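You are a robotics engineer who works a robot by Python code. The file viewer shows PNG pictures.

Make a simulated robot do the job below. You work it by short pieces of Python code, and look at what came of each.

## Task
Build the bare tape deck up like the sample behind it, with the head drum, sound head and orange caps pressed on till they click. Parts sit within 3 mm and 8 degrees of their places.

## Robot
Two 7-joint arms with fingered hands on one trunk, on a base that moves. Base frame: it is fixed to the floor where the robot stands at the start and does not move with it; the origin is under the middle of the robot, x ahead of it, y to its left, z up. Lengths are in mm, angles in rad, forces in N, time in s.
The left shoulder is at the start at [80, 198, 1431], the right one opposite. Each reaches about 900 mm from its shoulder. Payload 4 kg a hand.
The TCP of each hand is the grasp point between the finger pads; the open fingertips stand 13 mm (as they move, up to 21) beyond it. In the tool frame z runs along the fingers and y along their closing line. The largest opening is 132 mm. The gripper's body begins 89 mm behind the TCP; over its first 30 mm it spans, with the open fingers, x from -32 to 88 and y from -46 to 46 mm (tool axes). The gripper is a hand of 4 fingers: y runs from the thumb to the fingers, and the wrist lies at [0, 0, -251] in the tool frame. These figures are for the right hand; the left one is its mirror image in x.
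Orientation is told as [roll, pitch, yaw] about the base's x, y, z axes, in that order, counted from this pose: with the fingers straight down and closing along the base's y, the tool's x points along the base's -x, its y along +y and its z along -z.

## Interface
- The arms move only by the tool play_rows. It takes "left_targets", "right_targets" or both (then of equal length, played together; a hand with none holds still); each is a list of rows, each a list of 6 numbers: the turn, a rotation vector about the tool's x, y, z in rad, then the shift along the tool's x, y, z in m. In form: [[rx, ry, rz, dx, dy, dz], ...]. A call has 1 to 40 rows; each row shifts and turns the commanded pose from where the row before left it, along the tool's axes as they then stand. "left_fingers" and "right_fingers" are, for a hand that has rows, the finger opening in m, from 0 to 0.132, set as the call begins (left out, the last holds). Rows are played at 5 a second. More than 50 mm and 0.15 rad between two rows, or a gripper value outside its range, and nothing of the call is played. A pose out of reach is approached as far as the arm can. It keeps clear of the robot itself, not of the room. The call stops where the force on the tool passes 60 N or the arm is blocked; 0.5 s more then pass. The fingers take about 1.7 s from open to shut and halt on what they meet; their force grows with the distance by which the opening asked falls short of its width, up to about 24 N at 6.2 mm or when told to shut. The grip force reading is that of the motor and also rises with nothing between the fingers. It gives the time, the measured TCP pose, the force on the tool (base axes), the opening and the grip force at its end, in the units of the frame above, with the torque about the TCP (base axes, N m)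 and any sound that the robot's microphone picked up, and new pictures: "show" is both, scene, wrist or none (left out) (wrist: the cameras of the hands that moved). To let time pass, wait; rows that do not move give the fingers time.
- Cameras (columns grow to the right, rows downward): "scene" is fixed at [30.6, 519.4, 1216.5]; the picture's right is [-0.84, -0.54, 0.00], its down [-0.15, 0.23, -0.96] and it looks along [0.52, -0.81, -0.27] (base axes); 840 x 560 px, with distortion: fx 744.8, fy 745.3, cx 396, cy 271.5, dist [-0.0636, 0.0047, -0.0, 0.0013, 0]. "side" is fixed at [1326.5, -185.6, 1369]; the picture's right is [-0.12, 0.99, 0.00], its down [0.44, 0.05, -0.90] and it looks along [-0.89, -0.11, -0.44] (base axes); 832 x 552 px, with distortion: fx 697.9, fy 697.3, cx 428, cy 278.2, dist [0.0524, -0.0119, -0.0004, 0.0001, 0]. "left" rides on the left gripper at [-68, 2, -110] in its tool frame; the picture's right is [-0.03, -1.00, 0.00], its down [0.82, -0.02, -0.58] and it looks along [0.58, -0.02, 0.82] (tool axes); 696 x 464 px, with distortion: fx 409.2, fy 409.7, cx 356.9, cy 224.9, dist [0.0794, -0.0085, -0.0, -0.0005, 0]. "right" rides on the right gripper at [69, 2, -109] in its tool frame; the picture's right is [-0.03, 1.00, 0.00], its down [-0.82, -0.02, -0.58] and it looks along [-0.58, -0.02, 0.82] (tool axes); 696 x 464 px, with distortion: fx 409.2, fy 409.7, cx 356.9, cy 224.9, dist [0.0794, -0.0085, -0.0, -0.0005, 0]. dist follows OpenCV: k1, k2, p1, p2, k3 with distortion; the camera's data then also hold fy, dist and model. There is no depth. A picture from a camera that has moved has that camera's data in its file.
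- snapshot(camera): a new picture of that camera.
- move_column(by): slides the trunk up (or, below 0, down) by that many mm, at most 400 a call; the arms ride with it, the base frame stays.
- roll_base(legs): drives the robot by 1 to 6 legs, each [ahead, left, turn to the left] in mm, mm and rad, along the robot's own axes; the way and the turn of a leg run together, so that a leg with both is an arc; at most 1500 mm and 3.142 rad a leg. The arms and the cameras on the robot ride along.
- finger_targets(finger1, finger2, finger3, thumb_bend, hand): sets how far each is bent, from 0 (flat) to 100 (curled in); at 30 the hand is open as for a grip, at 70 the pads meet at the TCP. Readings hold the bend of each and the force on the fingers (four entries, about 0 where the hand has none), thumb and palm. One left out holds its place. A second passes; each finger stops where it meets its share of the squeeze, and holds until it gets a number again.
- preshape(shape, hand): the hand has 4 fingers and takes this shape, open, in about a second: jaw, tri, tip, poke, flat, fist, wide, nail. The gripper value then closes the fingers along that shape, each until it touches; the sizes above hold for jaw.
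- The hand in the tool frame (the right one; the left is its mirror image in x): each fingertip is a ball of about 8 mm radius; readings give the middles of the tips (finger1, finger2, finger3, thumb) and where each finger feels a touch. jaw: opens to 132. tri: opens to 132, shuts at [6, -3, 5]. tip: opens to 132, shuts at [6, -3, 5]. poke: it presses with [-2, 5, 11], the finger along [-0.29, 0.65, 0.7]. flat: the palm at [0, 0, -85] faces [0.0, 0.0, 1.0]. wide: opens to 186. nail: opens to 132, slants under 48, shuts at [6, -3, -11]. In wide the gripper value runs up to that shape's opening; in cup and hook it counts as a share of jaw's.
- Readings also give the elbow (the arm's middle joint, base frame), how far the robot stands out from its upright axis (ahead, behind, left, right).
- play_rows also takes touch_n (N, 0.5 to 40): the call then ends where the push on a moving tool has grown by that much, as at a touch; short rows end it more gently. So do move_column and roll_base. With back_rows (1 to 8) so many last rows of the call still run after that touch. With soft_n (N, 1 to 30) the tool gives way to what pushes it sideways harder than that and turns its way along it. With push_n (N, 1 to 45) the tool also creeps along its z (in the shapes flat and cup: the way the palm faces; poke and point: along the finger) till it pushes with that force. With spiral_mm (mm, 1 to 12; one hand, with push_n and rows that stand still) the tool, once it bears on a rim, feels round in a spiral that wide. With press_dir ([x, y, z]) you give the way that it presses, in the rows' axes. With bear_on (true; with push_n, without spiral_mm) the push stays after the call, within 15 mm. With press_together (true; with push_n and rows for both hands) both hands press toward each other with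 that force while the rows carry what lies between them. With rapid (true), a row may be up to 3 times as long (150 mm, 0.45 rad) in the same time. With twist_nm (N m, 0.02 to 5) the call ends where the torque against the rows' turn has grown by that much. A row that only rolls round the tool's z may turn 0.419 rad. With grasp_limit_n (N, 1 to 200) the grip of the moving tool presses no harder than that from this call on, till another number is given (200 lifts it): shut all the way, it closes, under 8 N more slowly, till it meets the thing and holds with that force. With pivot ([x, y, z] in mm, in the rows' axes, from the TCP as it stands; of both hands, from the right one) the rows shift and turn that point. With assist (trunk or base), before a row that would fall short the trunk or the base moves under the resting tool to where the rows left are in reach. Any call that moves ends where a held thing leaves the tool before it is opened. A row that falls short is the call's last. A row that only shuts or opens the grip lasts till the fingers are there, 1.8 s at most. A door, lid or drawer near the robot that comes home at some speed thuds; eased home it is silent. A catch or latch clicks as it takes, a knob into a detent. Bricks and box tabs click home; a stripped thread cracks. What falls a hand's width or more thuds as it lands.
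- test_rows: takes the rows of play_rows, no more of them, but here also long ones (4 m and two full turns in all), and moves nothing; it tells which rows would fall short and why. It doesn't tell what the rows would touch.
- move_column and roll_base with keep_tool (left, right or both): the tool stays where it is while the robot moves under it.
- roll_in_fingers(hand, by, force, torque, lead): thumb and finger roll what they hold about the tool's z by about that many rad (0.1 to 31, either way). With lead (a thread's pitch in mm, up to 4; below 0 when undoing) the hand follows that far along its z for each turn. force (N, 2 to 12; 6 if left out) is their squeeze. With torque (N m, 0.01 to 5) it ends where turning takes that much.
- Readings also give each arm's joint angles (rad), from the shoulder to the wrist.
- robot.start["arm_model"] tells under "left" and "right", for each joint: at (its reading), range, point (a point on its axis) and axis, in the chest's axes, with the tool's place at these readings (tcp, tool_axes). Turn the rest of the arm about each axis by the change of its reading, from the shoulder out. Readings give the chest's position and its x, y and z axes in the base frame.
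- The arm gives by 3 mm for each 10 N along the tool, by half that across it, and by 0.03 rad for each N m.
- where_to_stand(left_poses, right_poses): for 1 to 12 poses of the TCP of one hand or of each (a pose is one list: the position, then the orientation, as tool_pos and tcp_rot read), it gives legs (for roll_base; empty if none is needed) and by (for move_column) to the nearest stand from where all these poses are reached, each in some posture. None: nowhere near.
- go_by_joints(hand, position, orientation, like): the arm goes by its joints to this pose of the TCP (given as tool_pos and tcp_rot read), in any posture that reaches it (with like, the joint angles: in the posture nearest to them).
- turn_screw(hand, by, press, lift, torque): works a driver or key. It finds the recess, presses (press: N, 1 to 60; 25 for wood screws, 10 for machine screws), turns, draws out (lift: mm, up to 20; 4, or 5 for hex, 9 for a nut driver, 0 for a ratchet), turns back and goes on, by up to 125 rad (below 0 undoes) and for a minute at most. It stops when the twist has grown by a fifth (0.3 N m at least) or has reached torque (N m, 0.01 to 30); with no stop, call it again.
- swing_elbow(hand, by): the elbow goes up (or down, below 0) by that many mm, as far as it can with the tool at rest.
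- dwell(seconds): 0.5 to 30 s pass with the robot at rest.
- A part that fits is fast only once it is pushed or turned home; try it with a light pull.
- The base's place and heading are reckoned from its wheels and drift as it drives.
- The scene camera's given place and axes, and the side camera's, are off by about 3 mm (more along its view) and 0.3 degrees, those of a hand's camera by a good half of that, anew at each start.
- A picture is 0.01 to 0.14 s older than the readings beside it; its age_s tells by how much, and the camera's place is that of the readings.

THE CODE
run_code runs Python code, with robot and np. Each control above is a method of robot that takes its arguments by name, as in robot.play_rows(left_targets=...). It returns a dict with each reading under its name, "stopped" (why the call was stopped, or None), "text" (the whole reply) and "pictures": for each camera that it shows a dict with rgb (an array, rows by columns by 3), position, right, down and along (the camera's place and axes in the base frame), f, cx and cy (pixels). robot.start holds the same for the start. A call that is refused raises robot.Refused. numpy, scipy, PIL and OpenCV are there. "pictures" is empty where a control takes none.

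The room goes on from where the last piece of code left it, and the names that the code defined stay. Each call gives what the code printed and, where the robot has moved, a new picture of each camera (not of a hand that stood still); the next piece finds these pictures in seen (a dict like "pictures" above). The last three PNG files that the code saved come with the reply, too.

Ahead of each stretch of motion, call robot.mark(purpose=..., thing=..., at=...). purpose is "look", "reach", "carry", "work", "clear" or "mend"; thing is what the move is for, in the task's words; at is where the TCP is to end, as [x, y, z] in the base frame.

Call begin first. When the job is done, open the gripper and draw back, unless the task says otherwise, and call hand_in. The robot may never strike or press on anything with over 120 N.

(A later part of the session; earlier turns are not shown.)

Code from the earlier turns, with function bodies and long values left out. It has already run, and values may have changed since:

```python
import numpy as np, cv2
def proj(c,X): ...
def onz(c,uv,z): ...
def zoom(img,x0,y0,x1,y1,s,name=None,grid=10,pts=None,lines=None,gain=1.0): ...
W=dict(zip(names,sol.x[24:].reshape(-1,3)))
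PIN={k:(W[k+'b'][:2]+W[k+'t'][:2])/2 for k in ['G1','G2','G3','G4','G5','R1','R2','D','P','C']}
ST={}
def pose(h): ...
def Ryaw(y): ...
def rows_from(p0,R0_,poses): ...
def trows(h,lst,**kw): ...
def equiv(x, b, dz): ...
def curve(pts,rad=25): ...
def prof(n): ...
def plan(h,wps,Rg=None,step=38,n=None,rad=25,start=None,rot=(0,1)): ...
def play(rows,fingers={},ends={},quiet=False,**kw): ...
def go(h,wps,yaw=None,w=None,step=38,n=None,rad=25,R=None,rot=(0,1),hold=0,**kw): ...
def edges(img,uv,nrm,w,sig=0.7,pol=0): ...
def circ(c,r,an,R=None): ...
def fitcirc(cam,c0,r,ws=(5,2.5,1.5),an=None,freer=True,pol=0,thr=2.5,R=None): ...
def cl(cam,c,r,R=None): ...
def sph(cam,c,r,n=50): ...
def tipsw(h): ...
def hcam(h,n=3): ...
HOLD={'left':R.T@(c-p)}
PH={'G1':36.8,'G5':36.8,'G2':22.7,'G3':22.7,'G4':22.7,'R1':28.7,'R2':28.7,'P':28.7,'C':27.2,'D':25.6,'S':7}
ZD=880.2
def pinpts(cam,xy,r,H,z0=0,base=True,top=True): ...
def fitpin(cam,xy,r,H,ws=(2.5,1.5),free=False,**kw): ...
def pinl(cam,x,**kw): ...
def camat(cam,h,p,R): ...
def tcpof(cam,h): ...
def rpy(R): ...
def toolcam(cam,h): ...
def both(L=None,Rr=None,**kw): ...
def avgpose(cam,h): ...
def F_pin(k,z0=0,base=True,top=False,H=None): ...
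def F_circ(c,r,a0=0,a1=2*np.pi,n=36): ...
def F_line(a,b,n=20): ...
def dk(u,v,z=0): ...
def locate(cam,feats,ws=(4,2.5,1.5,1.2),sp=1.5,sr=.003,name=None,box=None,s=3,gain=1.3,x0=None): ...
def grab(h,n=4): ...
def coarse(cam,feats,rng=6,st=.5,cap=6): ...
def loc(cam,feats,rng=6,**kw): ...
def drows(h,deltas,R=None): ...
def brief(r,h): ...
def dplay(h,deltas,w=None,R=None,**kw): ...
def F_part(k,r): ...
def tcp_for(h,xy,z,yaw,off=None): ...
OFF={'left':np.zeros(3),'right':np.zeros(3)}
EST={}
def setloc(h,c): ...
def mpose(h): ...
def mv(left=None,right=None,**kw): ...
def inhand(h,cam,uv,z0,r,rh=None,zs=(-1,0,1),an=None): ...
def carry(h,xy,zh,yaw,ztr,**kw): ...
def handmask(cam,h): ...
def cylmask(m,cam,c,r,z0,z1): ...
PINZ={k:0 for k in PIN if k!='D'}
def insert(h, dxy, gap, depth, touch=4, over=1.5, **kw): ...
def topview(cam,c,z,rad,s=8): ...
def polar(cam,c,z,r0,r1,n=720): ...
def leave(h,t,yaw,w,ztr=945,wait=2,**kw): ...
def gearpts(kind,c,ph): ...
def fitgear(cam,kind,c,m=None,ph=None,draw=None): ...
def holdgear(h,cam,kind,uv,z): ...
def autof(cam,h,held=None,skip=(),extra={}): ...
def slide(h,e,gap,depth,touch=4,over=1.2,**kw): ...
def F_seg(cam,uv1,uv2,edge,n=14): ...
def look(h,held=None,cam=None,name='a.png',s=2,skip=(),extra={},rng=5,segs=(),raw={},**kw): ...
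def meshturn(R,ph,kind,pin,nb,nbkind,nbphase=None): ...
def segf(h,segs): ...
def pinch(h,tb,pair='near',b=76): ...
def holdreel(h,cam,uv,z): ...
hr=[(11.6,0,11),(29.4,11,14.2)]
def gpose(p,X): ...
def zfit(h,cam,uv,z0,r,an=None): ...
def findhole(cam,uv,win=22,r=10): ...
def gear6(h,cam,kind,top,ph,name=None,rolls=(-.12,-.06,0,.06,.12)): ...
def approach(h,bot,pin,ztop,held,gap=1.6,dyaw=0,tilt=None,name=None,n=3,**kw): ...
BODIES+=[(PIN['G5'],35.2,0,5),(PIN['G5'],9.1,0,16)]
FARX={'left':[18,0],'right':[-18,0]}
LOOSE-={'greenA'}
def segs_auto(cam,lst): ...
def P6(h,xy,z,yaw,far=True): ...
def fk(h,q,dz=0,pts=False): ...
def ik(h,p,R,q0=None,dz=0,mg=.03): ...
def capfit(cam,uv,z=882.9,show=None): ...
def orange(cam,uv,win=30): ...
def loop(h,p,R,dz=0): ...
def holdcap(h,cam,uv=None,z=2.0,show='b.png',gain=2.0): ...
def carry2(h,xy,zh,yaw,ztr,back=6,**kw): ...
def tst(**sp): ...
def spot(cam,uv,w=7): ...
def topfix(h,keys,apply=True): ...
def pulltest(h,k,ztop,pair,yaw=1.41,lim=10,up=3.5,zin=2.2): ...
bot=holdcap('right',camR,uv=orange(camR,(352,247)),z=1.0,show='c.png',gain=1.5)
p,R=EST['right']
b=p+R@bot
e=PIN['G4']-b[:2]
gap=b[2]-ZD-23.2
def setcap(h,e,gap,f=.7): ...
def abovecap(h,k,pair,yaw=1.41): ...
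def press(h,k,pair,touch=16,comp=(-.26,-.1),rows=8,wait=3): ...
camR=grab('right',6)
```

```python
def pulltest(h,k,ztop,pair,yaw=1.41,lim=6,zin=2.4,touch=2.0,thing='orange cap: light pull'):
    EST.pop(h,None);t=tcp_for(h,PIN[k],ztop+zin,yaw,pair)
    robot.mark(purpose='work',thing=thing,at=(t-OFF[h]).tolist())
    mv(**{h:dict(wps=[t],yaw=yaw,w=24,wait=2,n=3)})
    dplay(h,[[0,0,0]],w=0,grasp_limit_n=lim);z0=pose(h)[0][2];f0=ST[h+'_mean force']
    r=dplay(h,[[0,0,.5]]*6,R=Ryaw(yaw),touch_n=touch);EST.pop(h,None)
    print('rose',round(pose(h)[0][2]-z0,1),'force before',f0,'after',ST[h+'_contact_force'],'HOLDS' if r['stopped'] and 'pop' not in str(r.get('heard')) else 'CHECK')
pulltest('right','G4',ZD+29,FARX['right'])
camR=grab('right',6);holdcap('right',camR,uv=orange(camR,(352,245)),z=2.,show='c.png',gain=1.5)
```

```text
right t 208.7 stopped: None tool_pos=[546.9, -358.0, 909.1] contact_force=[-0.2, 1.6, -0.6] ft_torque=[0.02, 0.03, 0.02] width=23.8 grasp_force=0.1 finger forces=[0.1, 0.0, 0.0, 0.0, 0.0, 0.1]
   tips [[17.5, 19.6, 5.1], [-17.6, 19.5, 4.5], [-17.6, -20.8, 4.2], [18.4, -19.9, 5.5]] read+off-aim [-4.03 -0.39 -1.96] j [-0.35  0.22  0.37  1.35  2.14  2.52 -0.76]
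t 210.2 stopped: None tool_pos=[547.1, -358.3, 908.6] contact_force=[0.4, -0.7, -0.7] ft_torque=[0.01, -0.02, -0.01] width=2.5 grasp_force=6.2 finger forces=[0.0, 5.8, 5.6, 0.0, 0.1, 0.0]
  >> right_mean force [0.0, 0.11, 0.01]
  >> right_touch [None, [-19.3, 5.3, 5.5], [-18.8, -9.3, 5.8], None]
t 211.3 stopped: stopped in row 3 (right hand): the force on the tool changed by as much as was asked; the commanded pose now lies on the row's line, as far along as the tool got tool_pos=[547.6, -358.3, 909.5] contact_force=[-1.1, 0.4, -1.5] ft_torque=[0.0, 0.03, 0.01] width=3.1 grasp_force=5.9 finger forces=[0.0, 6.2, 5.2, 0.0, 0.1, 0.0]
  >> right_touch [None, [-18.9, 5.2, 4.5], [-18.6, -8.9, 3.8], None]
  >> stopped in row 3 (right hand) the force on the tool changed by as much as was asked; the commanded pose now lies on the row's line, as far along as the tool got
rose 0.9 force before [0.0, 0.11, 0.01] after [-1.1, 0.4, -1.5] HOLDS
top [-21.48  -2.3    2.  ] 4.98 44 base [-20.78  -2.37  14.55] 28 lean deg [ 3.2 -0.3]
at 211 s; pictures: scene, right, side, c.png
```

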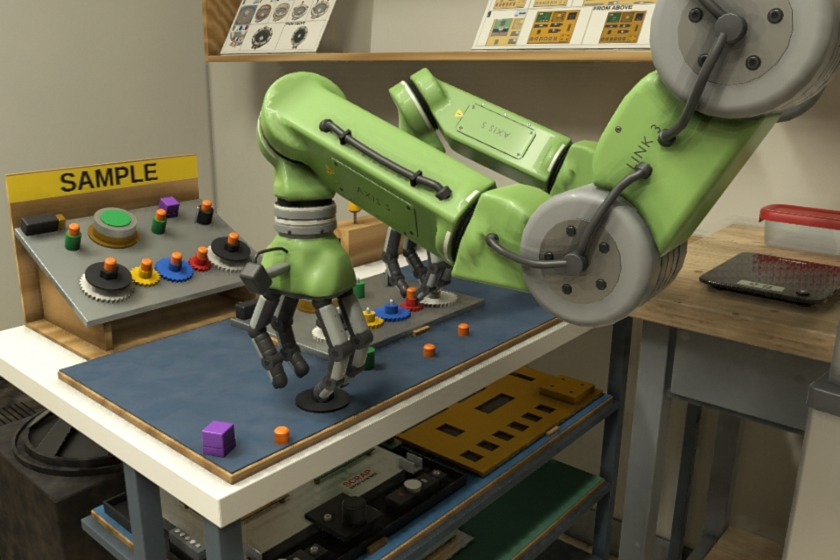

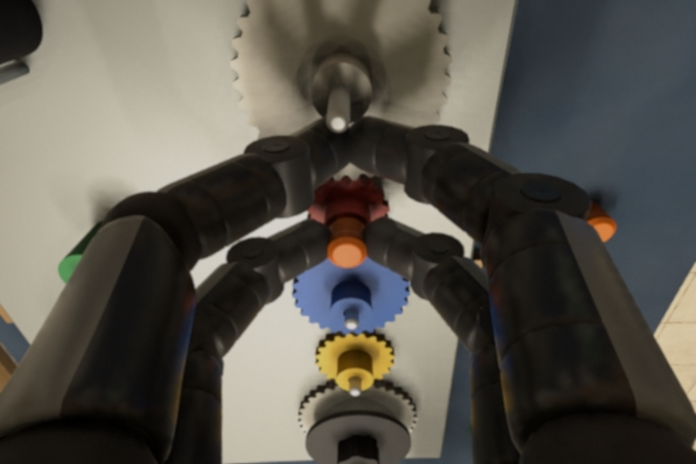

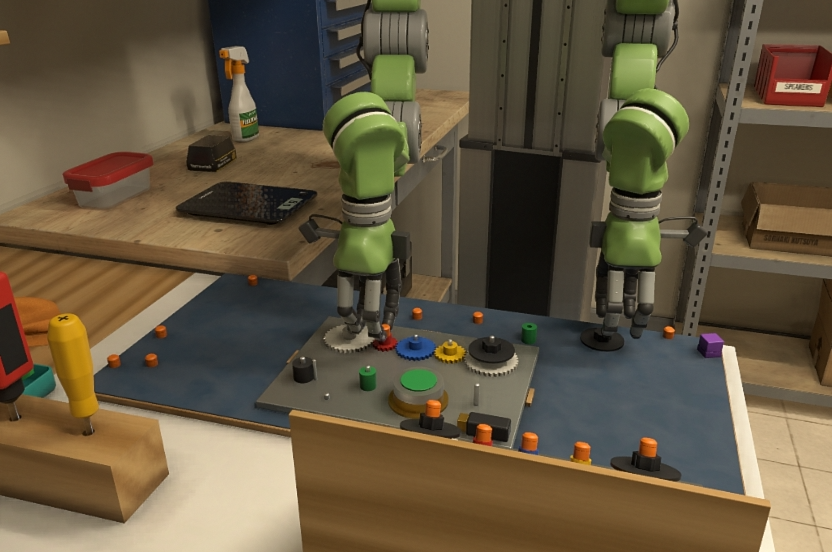

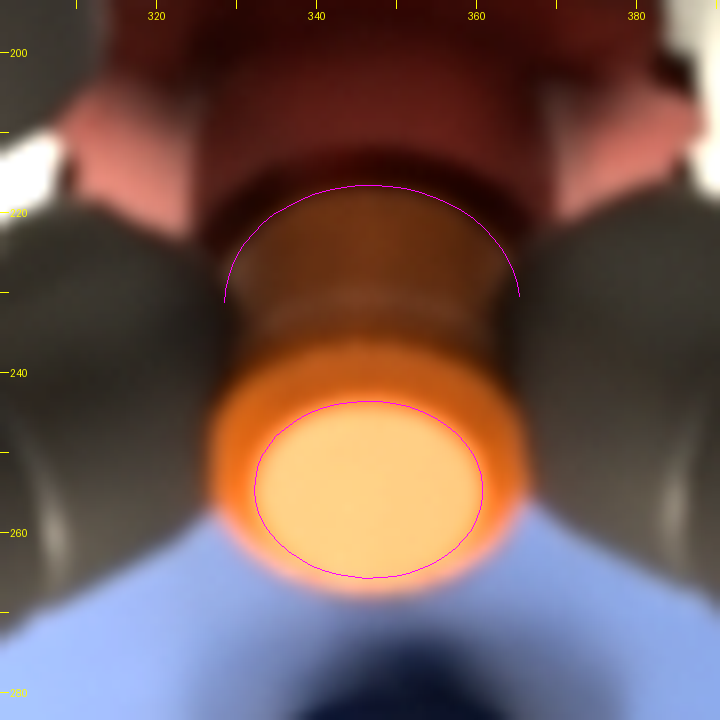

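```python
PINZ.pop('G4');BODIES.append((PIN['G4'],7,16,28.8))
EST.pop('left',None);camL=grab('left');cL=look('left',cam=camL,name='a.png',segs=[((425,350),(378,450),'N'),((440,350),(510,362),'L')])
a=fitcirc(cL,onz(cL,(357,210),884.4),3.45,ws=(5,2.5,1.5),pol=1);print('hole',a)
print('disc',fitcirc(cL,np.r_[a[0][:2],873.2],29.3,ws=(3,2,1.5)))
q0=np.array([0.0,.5,.1,1.,2.4,2.1,-.7])
for yaw in(.6,.75,.9):
    for z in(886,906):
        t=tcp_for('right',W['cap6'],z,yaw,FARX['right'])-OFF['right'];print(yaw,z,ik('right',t,Ryaw(yaw),q0=q0))
for k,yaw in(('cap7',1.41),('cap5',1.41),('cap4',2.5),('cap1',1.41)):
    t=tcp_for('right',W[k],886,yaw,FARX['right'])-OFF['right'];print(k,ik('right',t,Ryaw(yaw),q0=q0))
```

```text
coarse [-1.5  1.   0. ]
locate [-1.52  1.08  0.71] [1.05 0.9  4.52] {'greenB': '5/24', 'reelB': '20/24', 'eN': '7/10', 's0N': '9/14', 's1L': '14/14'}
left TCP in map [484.16 -31.87 908.42] rpy mrad [   3.   -2. 1613.] map-read [-4.44  1.93  0.12]
hole (array([484.87, -51.48, 884.4 ]), np.float64(3.6054598115807646), 69, 72)
disc (array([484.39, -51.11, 873.2 ]), np.float64(29.6765564131588), 42, 72)
0.6 886 (array([ 0.25,  1.06, -0.13,  0.5 ,  2.62,  1.71, -0.07]), np.float64(0.00427497966730835))
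0.6 906 (array([ 0.25,  0.99, -0.07,  0.61,  2.56,  1.85, -0.14]), np.float64(0.0020001969657537024))
0.75 886 (array([ 0.25,  1.11, -0.16,  0.43,  2.65,  1.65, -0.2 ]), np.float64(0.007653516271722497))
0.75 906 (array([ 0.25,  1.01, -0.08,  0.58,  2.57,  1.82, -0.28]), np.float64(0.0023360606322936676))
0.9 886 (array([ 0.25,  1.2 , -0.21,  0.33,  2.68,  1.57, -0.32]), np.float64(0.8713619654312755))
0.9 906 (array([ 0.25,  1.05, -0.1 ,  0.53,  2.59,  1.79, -0.41]), np.float64(0.0029181307573641945))
cap7 (array([ 0.18,  0.88, -0.02,  0.67,  2.55,  1.86, -0.89]), np.float64(0.0010659300159076672))
cap5 (array([ 0.28,  0.55,  0.17,  0.99,  2.41,  2.13, -1.13]), np.float64(0.00024776243595520754))
cap4 (array([ 0.32, -0.29,  0.79,  1.37,  2.24,  2.38, -2.43]), np.float64(0.0013736413301117857))
cap1 (array([-0.44, -0.12,  0.44,  1.62,  2.13,  2.54, -0.69]), np.float64(0.00070546481623947))
at 211 s; pictures: a.png
```

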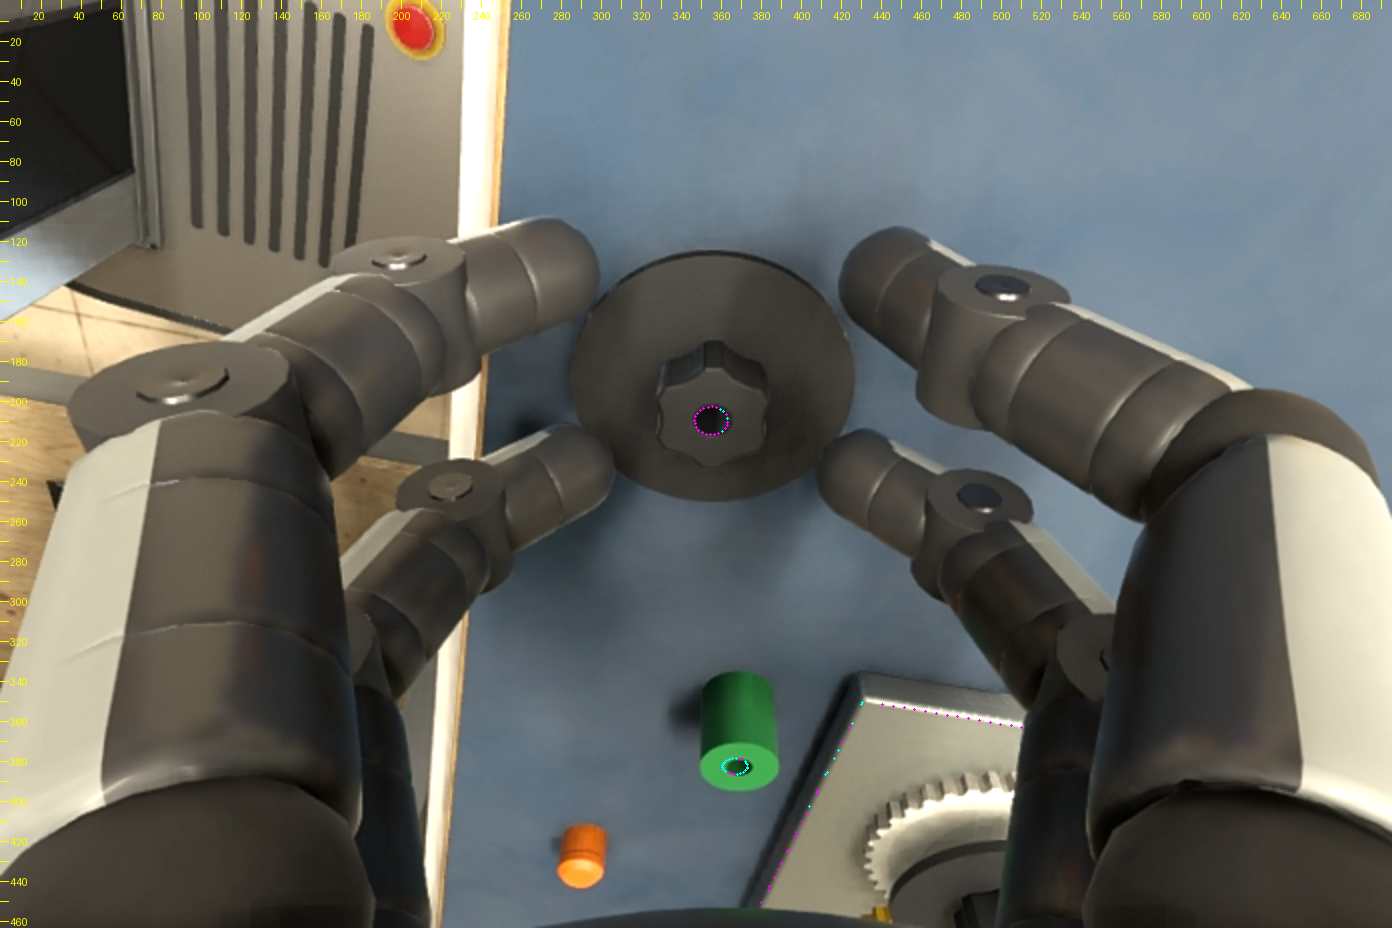

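```python
W['reelB']=np.array([484.7,-51.4,884.4])
OFF['right']=np.array([-3.,-1.2,0.]);EST.pop('right',None)
tl=tcp_for('left',W['reelB'],889.6,1.61);tr=tcp_for('right',W['cap6'],906,.45,FARX['right'])
pl=mpose('left')[0]
sl=dict(wps=[np.r_[tl[:2],900],tl],yaw=1.61,w=30,n=8,wait=6,rad=15);sr=leave('right',tr,.45,26,ztr=944)
if tst(left=sl,right=sr):
    robot.mark(purpose='reach',thing='reel (left hand); orange cap (right hand)',at=(tl-OFF['left']).tolist())
    r=mv(left=sl,right=sr)
    camL=grab('left');tc=toolcam(camL,'left');z=mpose('left')[0][2]-884.4
    uv=findhole(camL,(360,135));a=fitcirc(tc,onz(tc,uv,z),3.45,ws=(5,2.5,1.5),pol=1);print('hole',a)
    print(zfit('left',camL,proj(tc,a[0]+[0,0,11.2])[0],z+11.2,29.3,an=np.r_[np.pi+np.linspace(-1.15,1.15,36),np.linspace(-.55,.55,18)]))
```

```text
every row is in reach
left t 216.0 stopped: None tool_pos=[487.6, -73.8, 889.6] contact_force=[-0.6, -0.5, -0.4] ft_torque=[-0.01, 0.01, -0.01] width=29.4 grasp_force=0.0 finger forces=[0.1, 0.0, 0.0, 0.0, 0.1, 0.0]
   tips [[-18.1, 23.6, 4.6], [18.1, 23.4, 5.0], [18.0, -23.2, 4.9], [-18.2, -23.2, 4.9]] read+off-aim [-2.24 -2.48  0.12] j [ 0.07 -0.55  0.82  1.63  2.2   2.44 -0.7 ]
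right t 216.0 stopped: None tool_pos=[610.4, -685.1, 907.8] contact_force=[0.0, 0.1, 0.3] ft_torque=[0.01, 0.01, -0.01] width=28.0 grasp_force=0.0 finger forces=[0.1, 0.0, 0.1, 0.0, 0.1, 0.0]
   tips [[18.1, 21.8, 4.9], [-17.7, 21.2, 4.5], [-18.2, -20.9, 5.3], [17.5, -20.5, 5.1]] read+off-aim [ 1.06 -0.07  1.8 ] j [ 0.24  0.93 -0.06  0.72  2.52  1.93 -0.02]
hole (array([-19.69,  -0.45,   5.2 ]), np.float64(3.662052834124267), 56, 72)
[-19.66  -0.28  16.31  29.3   41.  ]
at 216 s; pictures: scene, right, left, side
```

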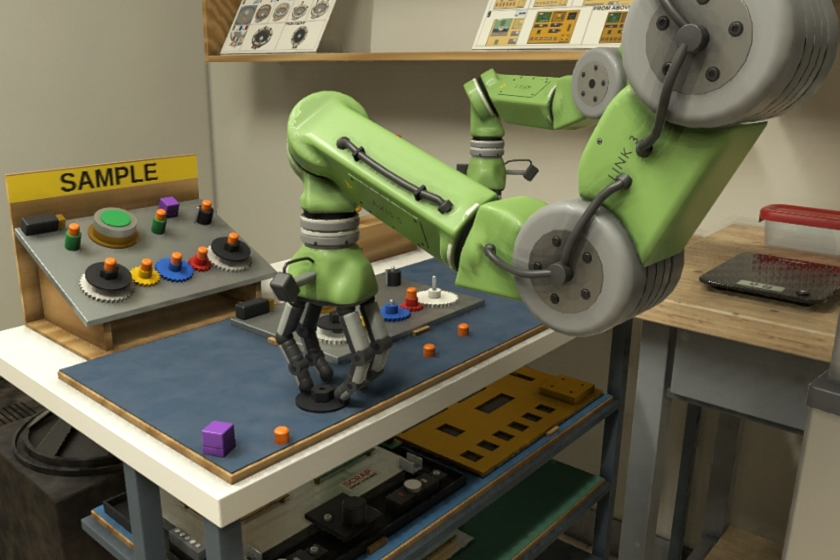

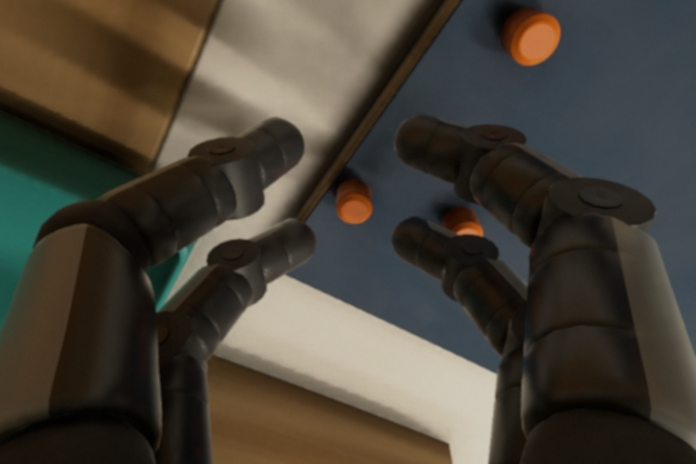

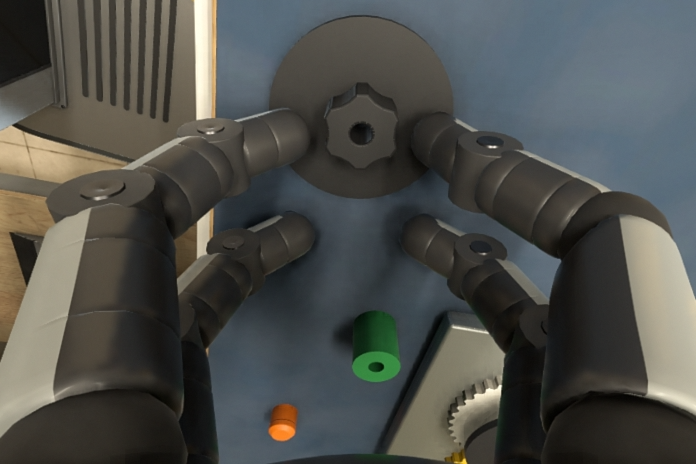

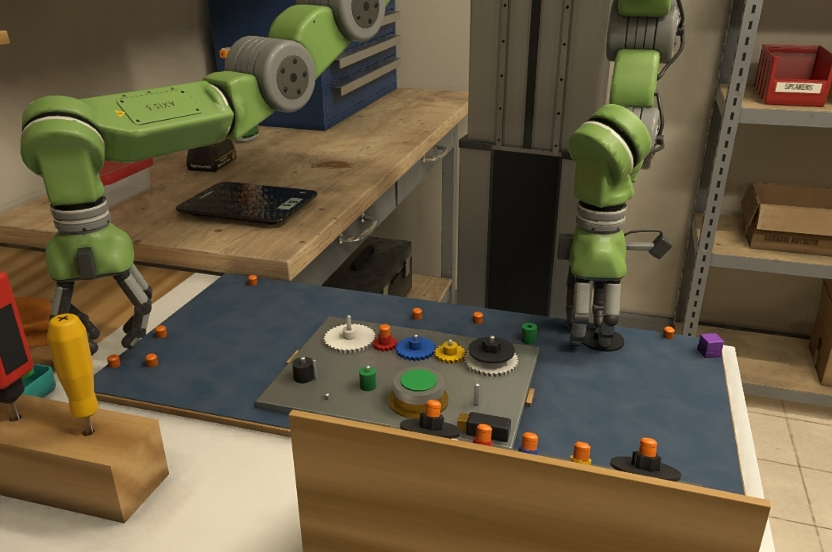

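```python
R=mpose('left')[1]
r=dplay('left',[R@np.array([-1.2,-.3,0])+[0,0,-1.6],[0,0,0]],w=23);EST.pop('left',None)
camL=grab('left');tc=toolcam(camL,'left');anr=np.r_[np.pi+np.linspace(-1.15,1.15,36),np.linspace(-.55,.55,18)]
o=zfit('left',camL,(361,112),15,29.3,an=anr);print(o)
a=fitcirc(tc,np.r_[o[:2],o[2]-11.2],3.45,ws=(4,2.5,1.5),pol=1);print('hole',a)
```

```text
t 216.9 stopped: None tool_pos=[488.7, -71.9, 888.6] contact_force=[-0.1, -0.1, 1.9] ft_torque=[0.01, -0.01, -0.01] width=22.1 grasp_force=0.0 finger forces=[1.6, 0.1, 0.0, 0.0, 0.6, 0.1]
  >> left_touch [[-18.2, 13.1, 8.8], None, None, [-19.8, -14.2, 8.0]]
[-21.58  -1.03  13.99  29.3   20.11]
hole (array([-21.29,  -1.03,   2.79]), np.float64(2.7091970319099383), 18, 72)
at 217 s; pictures: scene, left, side
```

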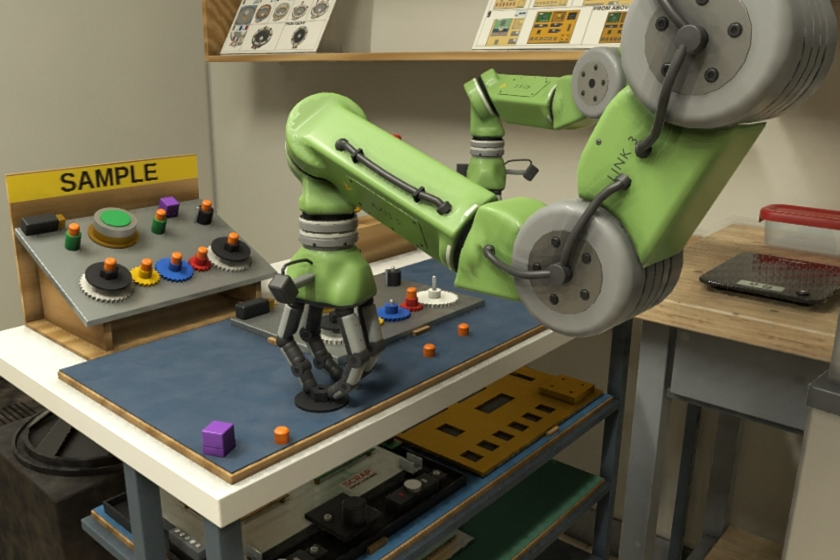

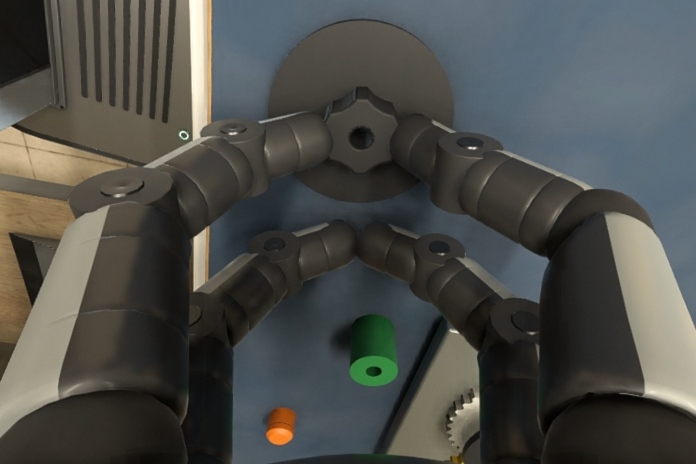

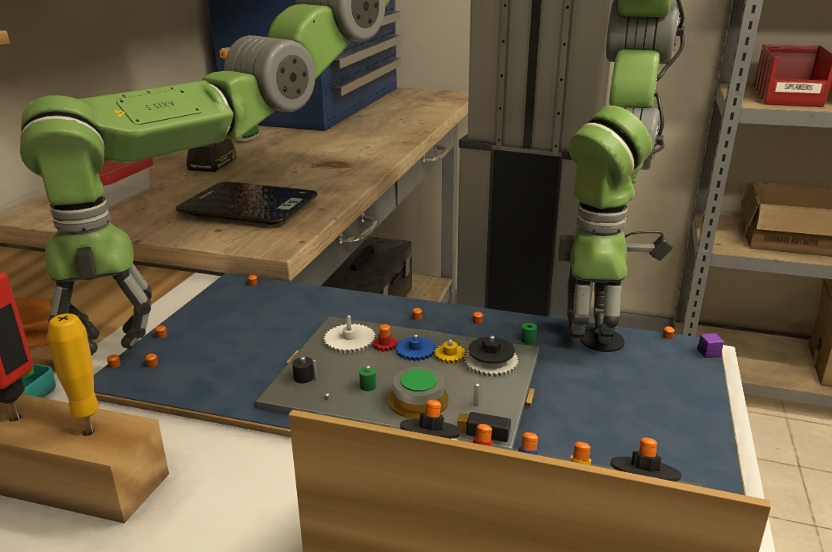

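```python
r=dplay('left',[[0,0,0]],w=0,grasp_limit_n=12);print(ST['left_fingertips'])
camL=grab('left');tc=toolcam(camL,'left')
uv=findhole(camL,(362,137));a=fitcirc(tc,onz(tc,uv,3.3),3.45,ws=(4,2.5,1.5),pol=1);print('hole',uv,a)
o=zfit('left',camL,proj(tc,a[0]+[0,0,11.2])[0],14.5,29.3,an=anr);print(o)
zoom(camL['rgb'],250,0,480,230,4,'a.png',gain=1.6)
```

```text
t 217.6 stopped: None tool_pos=[490.1, -71.5, 888.9] contact_force=[1.4, -0.1, 3.7] ft_torque=[0.02, -0.04, -0.06] width=12.2 grasp_force=0.1 finger forces=[0.0, 0.1, 0.1, 0.0, 4.2, 0.1]
  >> left_mean force [0.51, 0.06, 3.25]
  >> left_touch [None, None, None, [-19.1, -14.9, 11.8]]
[[-17.8, 20.6, 5.3], [17.9, 12.5, 4.9], [17.4, -10.9, 5.7], [-17.7, -15.0, 6.0]]
hole [352. 133.] (array([-20.02,   1.58,   3.3 ]), np.float64(3.599442258727306), 61, 72)
[-16.48   2.04  20.62  29.3   78.4 ]
at 218 s; pictures: scene, left, side, a.png
```

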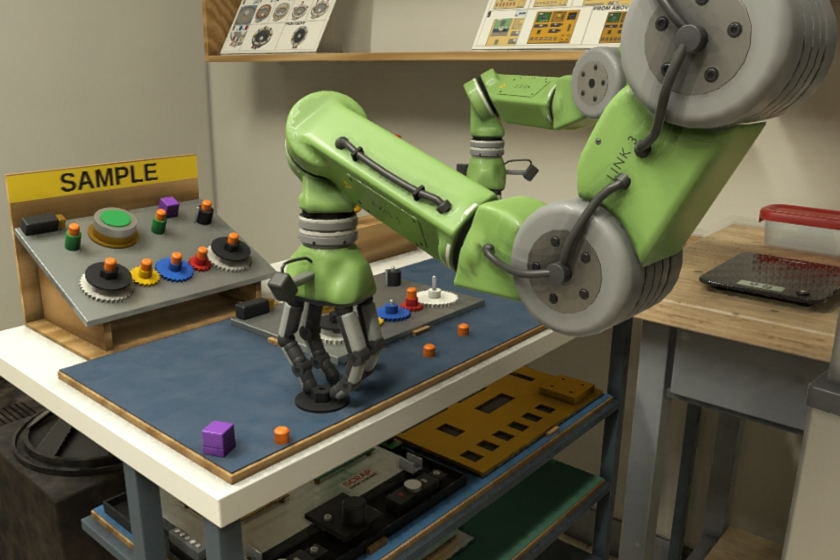

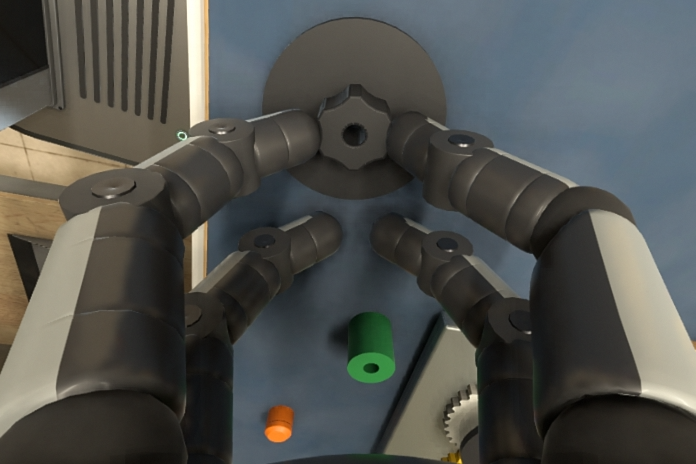

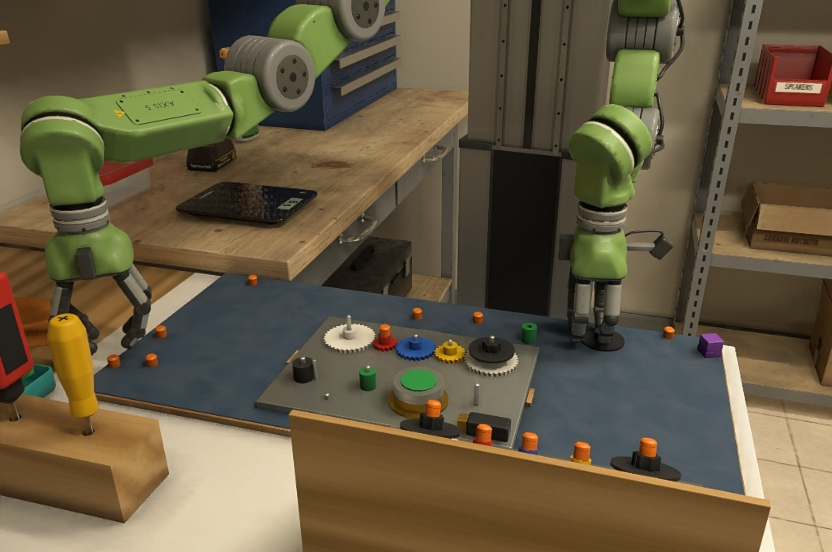

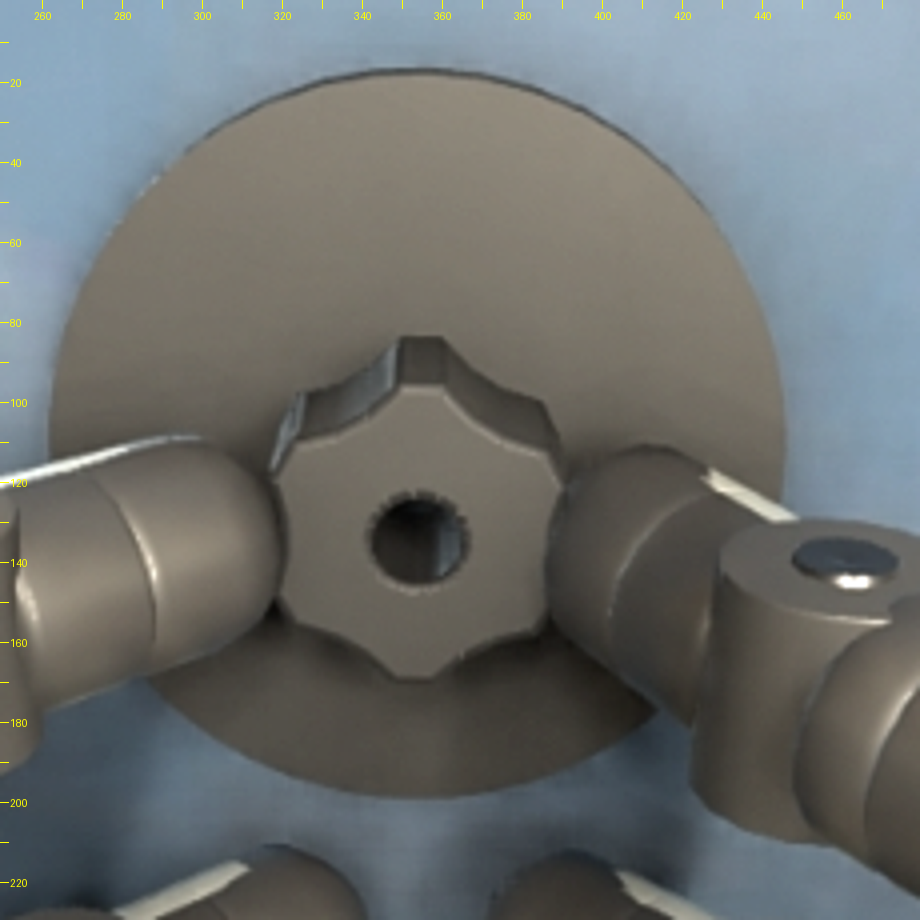

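```python
R=mpose('left')[1]
r=dplay('left',[R@np.array([-.6,.6,0])+[0,0,1.2]]+[[0,0,0]]*4);print(ST['left_fingertips']);EST.pop('left',None)
camL=grab('left');tc=toolcam(camL,'left')
uv=findhole(camL,(358,137));a=fitcirc(tc,onz(tc,uv,3.8),3.45,ws=(4,2.5,1.5),pol=1);print('hole',uv,a)
for dz in(-1,0,1):print(fitcirc(tc,a[0]+[0,0,11.2+dz],29.3,ws=(4,2,1.5),an=anr))
zoom(camL['rgb'],250,0,480,230,4,'a.png',gain=1.6)
```

```text
t 218.7 stopped: None tool_pos=[488.3, -70.5, 888.6] contact_force=[0.4, 0.4, 0.2] ft_torque=[0.0, 0.01, 0.03] width=8.8 grasp_force=12.3 finger forces=[10.3, 0.0, 0.1, 0.1, 11.2, 0.1]
  >> left_mean force [0.13, 0.02, 0.04]
  >> left_touch [[-17.6, 13.4, 5.6], None, None, [-18.1, -8.0, 4.6]]
[[-18.4, 18.0, 5.3], [18.2, 5.9, 3.8], [18.2, -4.0, 5.1], [-17.7, -13.7, 5.2]]
hole [350. 135.] (array([-19.27,   2.34,   3.8 ]), np.float64(3.638335082833556), 56, 72)
(array([-19.55,   2.71,  14.  ]), np.float64(28.9491773704459), 39, 54)
(array([-19.16,   2.71,  15.  ]), np.float64(29.182986589153987), 39, 54)
(array([-18.77,   2.72,  16.  ]), np.float64(29.416479505801735), 39, 54)
at 219 s; pictures: scene, left, side, a.png
```

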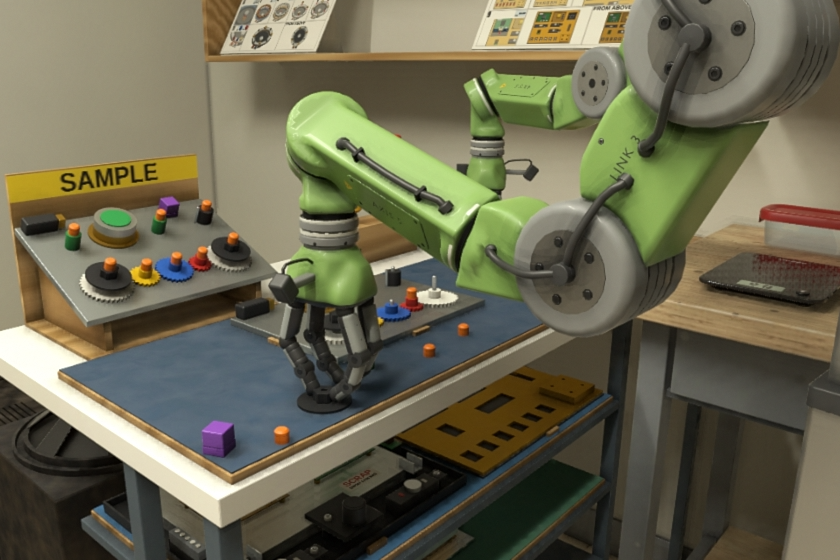

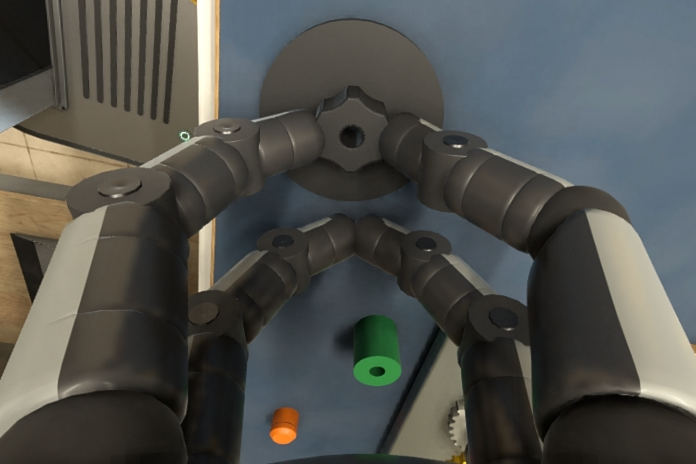

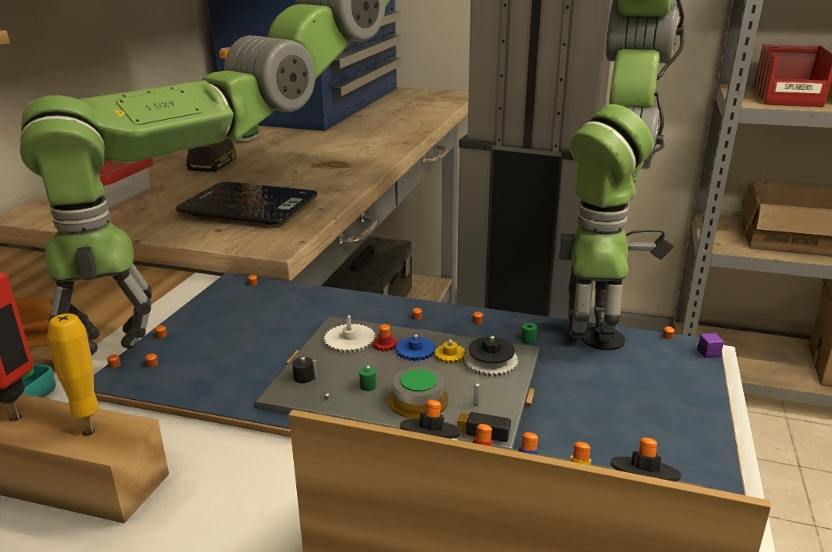

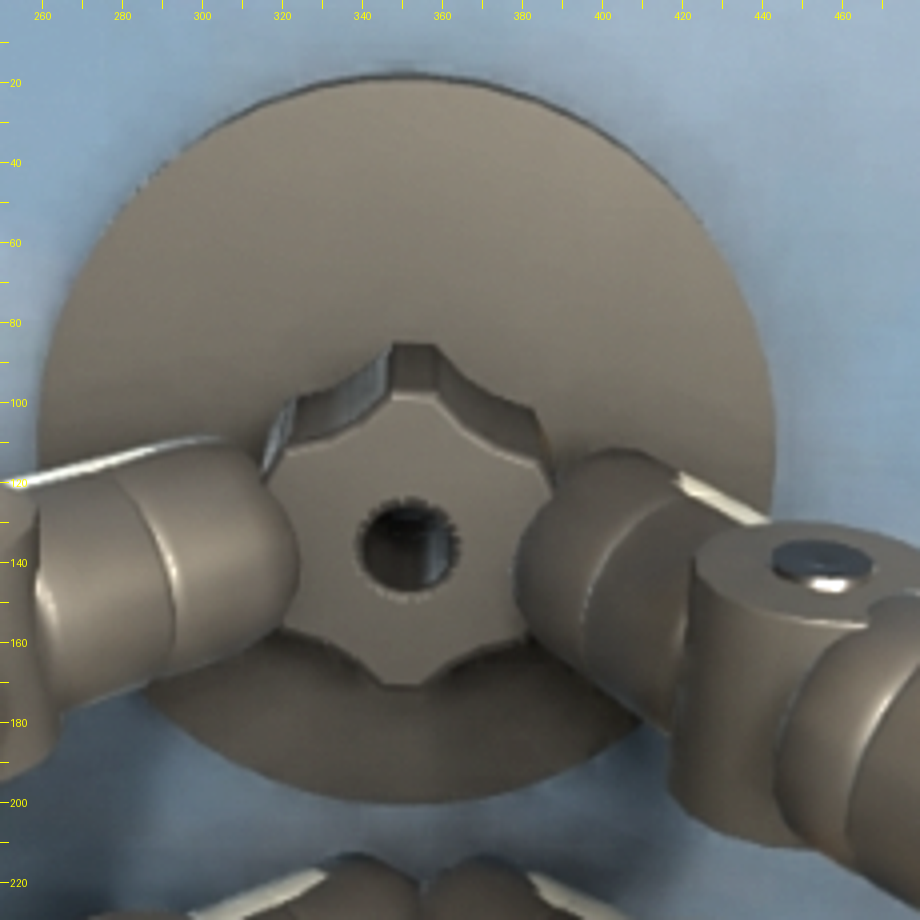

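```python
def capz(h,cam,uv,z0):
    tc=toolcam(cam,h);a0=0 if h=='right' else np.pi;uv=orange(cam,uv,22)
    o=np.array([[*(x:=fitcirc(tc,onz(tc,uv,z0+dz)+[0,0,1.3],6.9,ws=(3,2,1.5,1.2)))[0],x[1],x[2]] for dz in(-1.,1.)])
    m=o.mean(0);t=(6.9-o[0,3])/(o[1,3]-o[0,3]);b=o[0]+t*(o[1]-o[0])
    print('shoulder at assumed z',m.round(2),' by radius',b.round(2));return m[:3]-[0,0,1.3],b[:3]-[0,0,1.3]
EST.pop('right',None);camR=grab('right',6);p,R=mpose('right')
m,b=capz('right',camR,(354,207),p[2]-882.9);cm=p+R@m;print(cm,W['cap6'])
tr=tcp_for('right',cm,886.4,.45,[-17.6,0]);print(tr-p)
HOLD['left']=np.array([-19.0,2.35,4.3]);LOOSE-={'reelB'}
sl,t=carry2('left',PIN['G5'],ZD+37.3+6+18.5,1.41,953,back=14);sr=dict(wps=[tr],yaw=.45,n=6,wait=6,w=24)
ok=tst(left=sl,right=sr)
```

```text
shoulder at assumed z [-17.89   0.74  26.     7.02  64.  ]  by radius [-16.38   0.79  23.69   6.9   64.  ]
[ 624.51 -677.59  882.94] [ 622.55 -678.4   882.68]
[ -0.04   0.85 -21.2 ]
every row is in reach
at 219 s; pictures: scene, side
```

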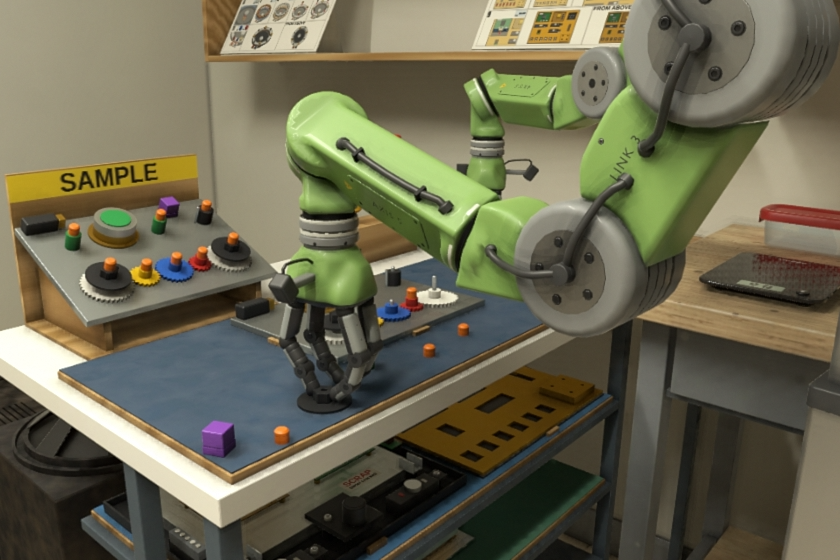

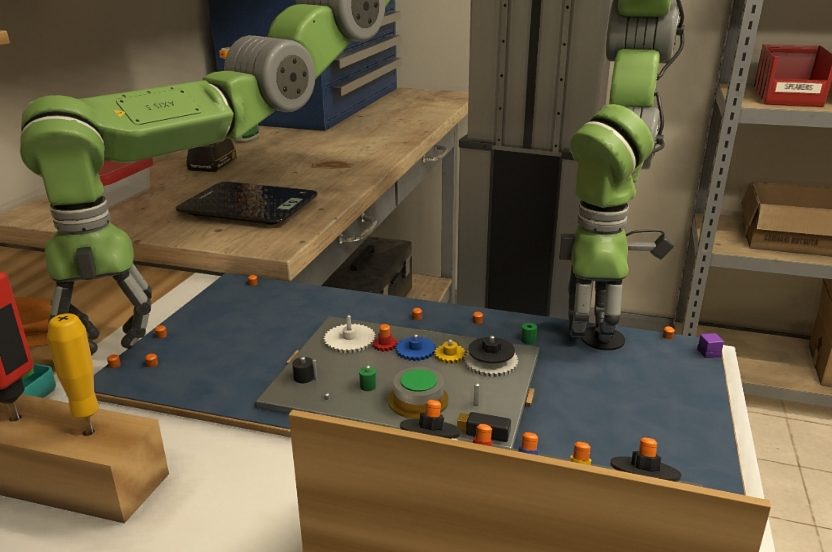

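```python
tr[2]=887.2;sr=dict(wps=[tr],yaw=.45,n=6,wait=6,w=24)
robot.mark(purpose='carry',thing='reel (left hand); right hand reaches for an orange cap',at=(t-OFF['left']).tolist())
r=mv(left=sl,right=sr)
camL=grab('left');tc=toolcam(camL,'left')
uv=findhole(camL,(352,136));bot=holdreel('left',camL,uv,4.5)
c=look('left',held=hr,cam=camL,name='a.png')
p,R=EST['left'];print('bottom',p+R@bot,PIN['G5'])
camR=grab('right',6);m,b=capz('right',camR,(354,240),pose('right')[0][2]-882.9)
```

```text
left t 222.5 stopped: None tool_pos=[543.8, -412.2, 943.0] contact_force=[0.7, 0.3, 0.4] ft_torque=[-0.01, 0.01, 0.0] width=8.2 grasp_force=12.0 finger forces=[10.1, 0.0, 0.1, 0.0, 10.1, 0.0]
  >> left_touch [[-18.1, 13.6, 4.9], None, None, [-18.2, -7.6, 4.8]]
   tips [[-18.4, 18.0, 5.3], [18.2, 5.9, 3.8], [18.2, -4.0, 5.1], [-17.7, -13.7, 5.2]] read+off-aim [-2.88 -1.51  1.12] j [-0.59  0.38  0.55  0.92  2.28  2.33 -0.16]
right t 222.5 stopped: None tool_pos=[610.5, -683.1, 886.9] contact_force=[0.4, 0.6, -0.3] ft_torque=[0.0, 0.02, 0.02] width=24.3 grasp_force=0.0 finger forces=[0.1, 0.0, 0.0, 0.0, 0.0, 0.0]
   tips [[17.6, 19.9, 5.3], [-18.1, 19.2, 5.1], [-18.1, -20.6, 4.6], [17.8, -19.9, 4.5]] read+off-aim [-1.16  0.95 -0.3 ] j [ 0.24  0.97 -0.12  0.67  2.57  1.82  0.03]
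hole (array([-19.26,   2.2 ,   4.5 ]), np.float64(3.7568808795306405), 68, 72)
[([-19.37, 2.78, 14.6], np.float64(29.04), 42), ([-18.98, 2.78, 15.6], np.float64(29.28), 42), ([-18.59, 2.78, 16.6], np.float64(29.51), 42)]
bottom in tool [-18.9    2.94  18.7 ]
coarse [ 1.5 -2.5  0. ]
locate [ 0.59 -2.04  0.92] [-0.19 -0.45  0.12] {'P': '3/8', 'C': '36/51', 'eR': '4/5'}
left TCP in map [ 540.39 -412.19  943.2 ] rpy mrad [  -4.    2. 1407.] map-read [-3.41  0.01  0.2 ]
bottom [ 540.64 -393.11  924.46] [ 542.96 -389.62]
shoulder at assumed z [-16.88  -0.13   5.3    6.98  62.  ]  by radius [-15.88  -0.08   3.98   6.9   62.  ]
at 223 s; pictures: scene, right, left, side, a.png
```

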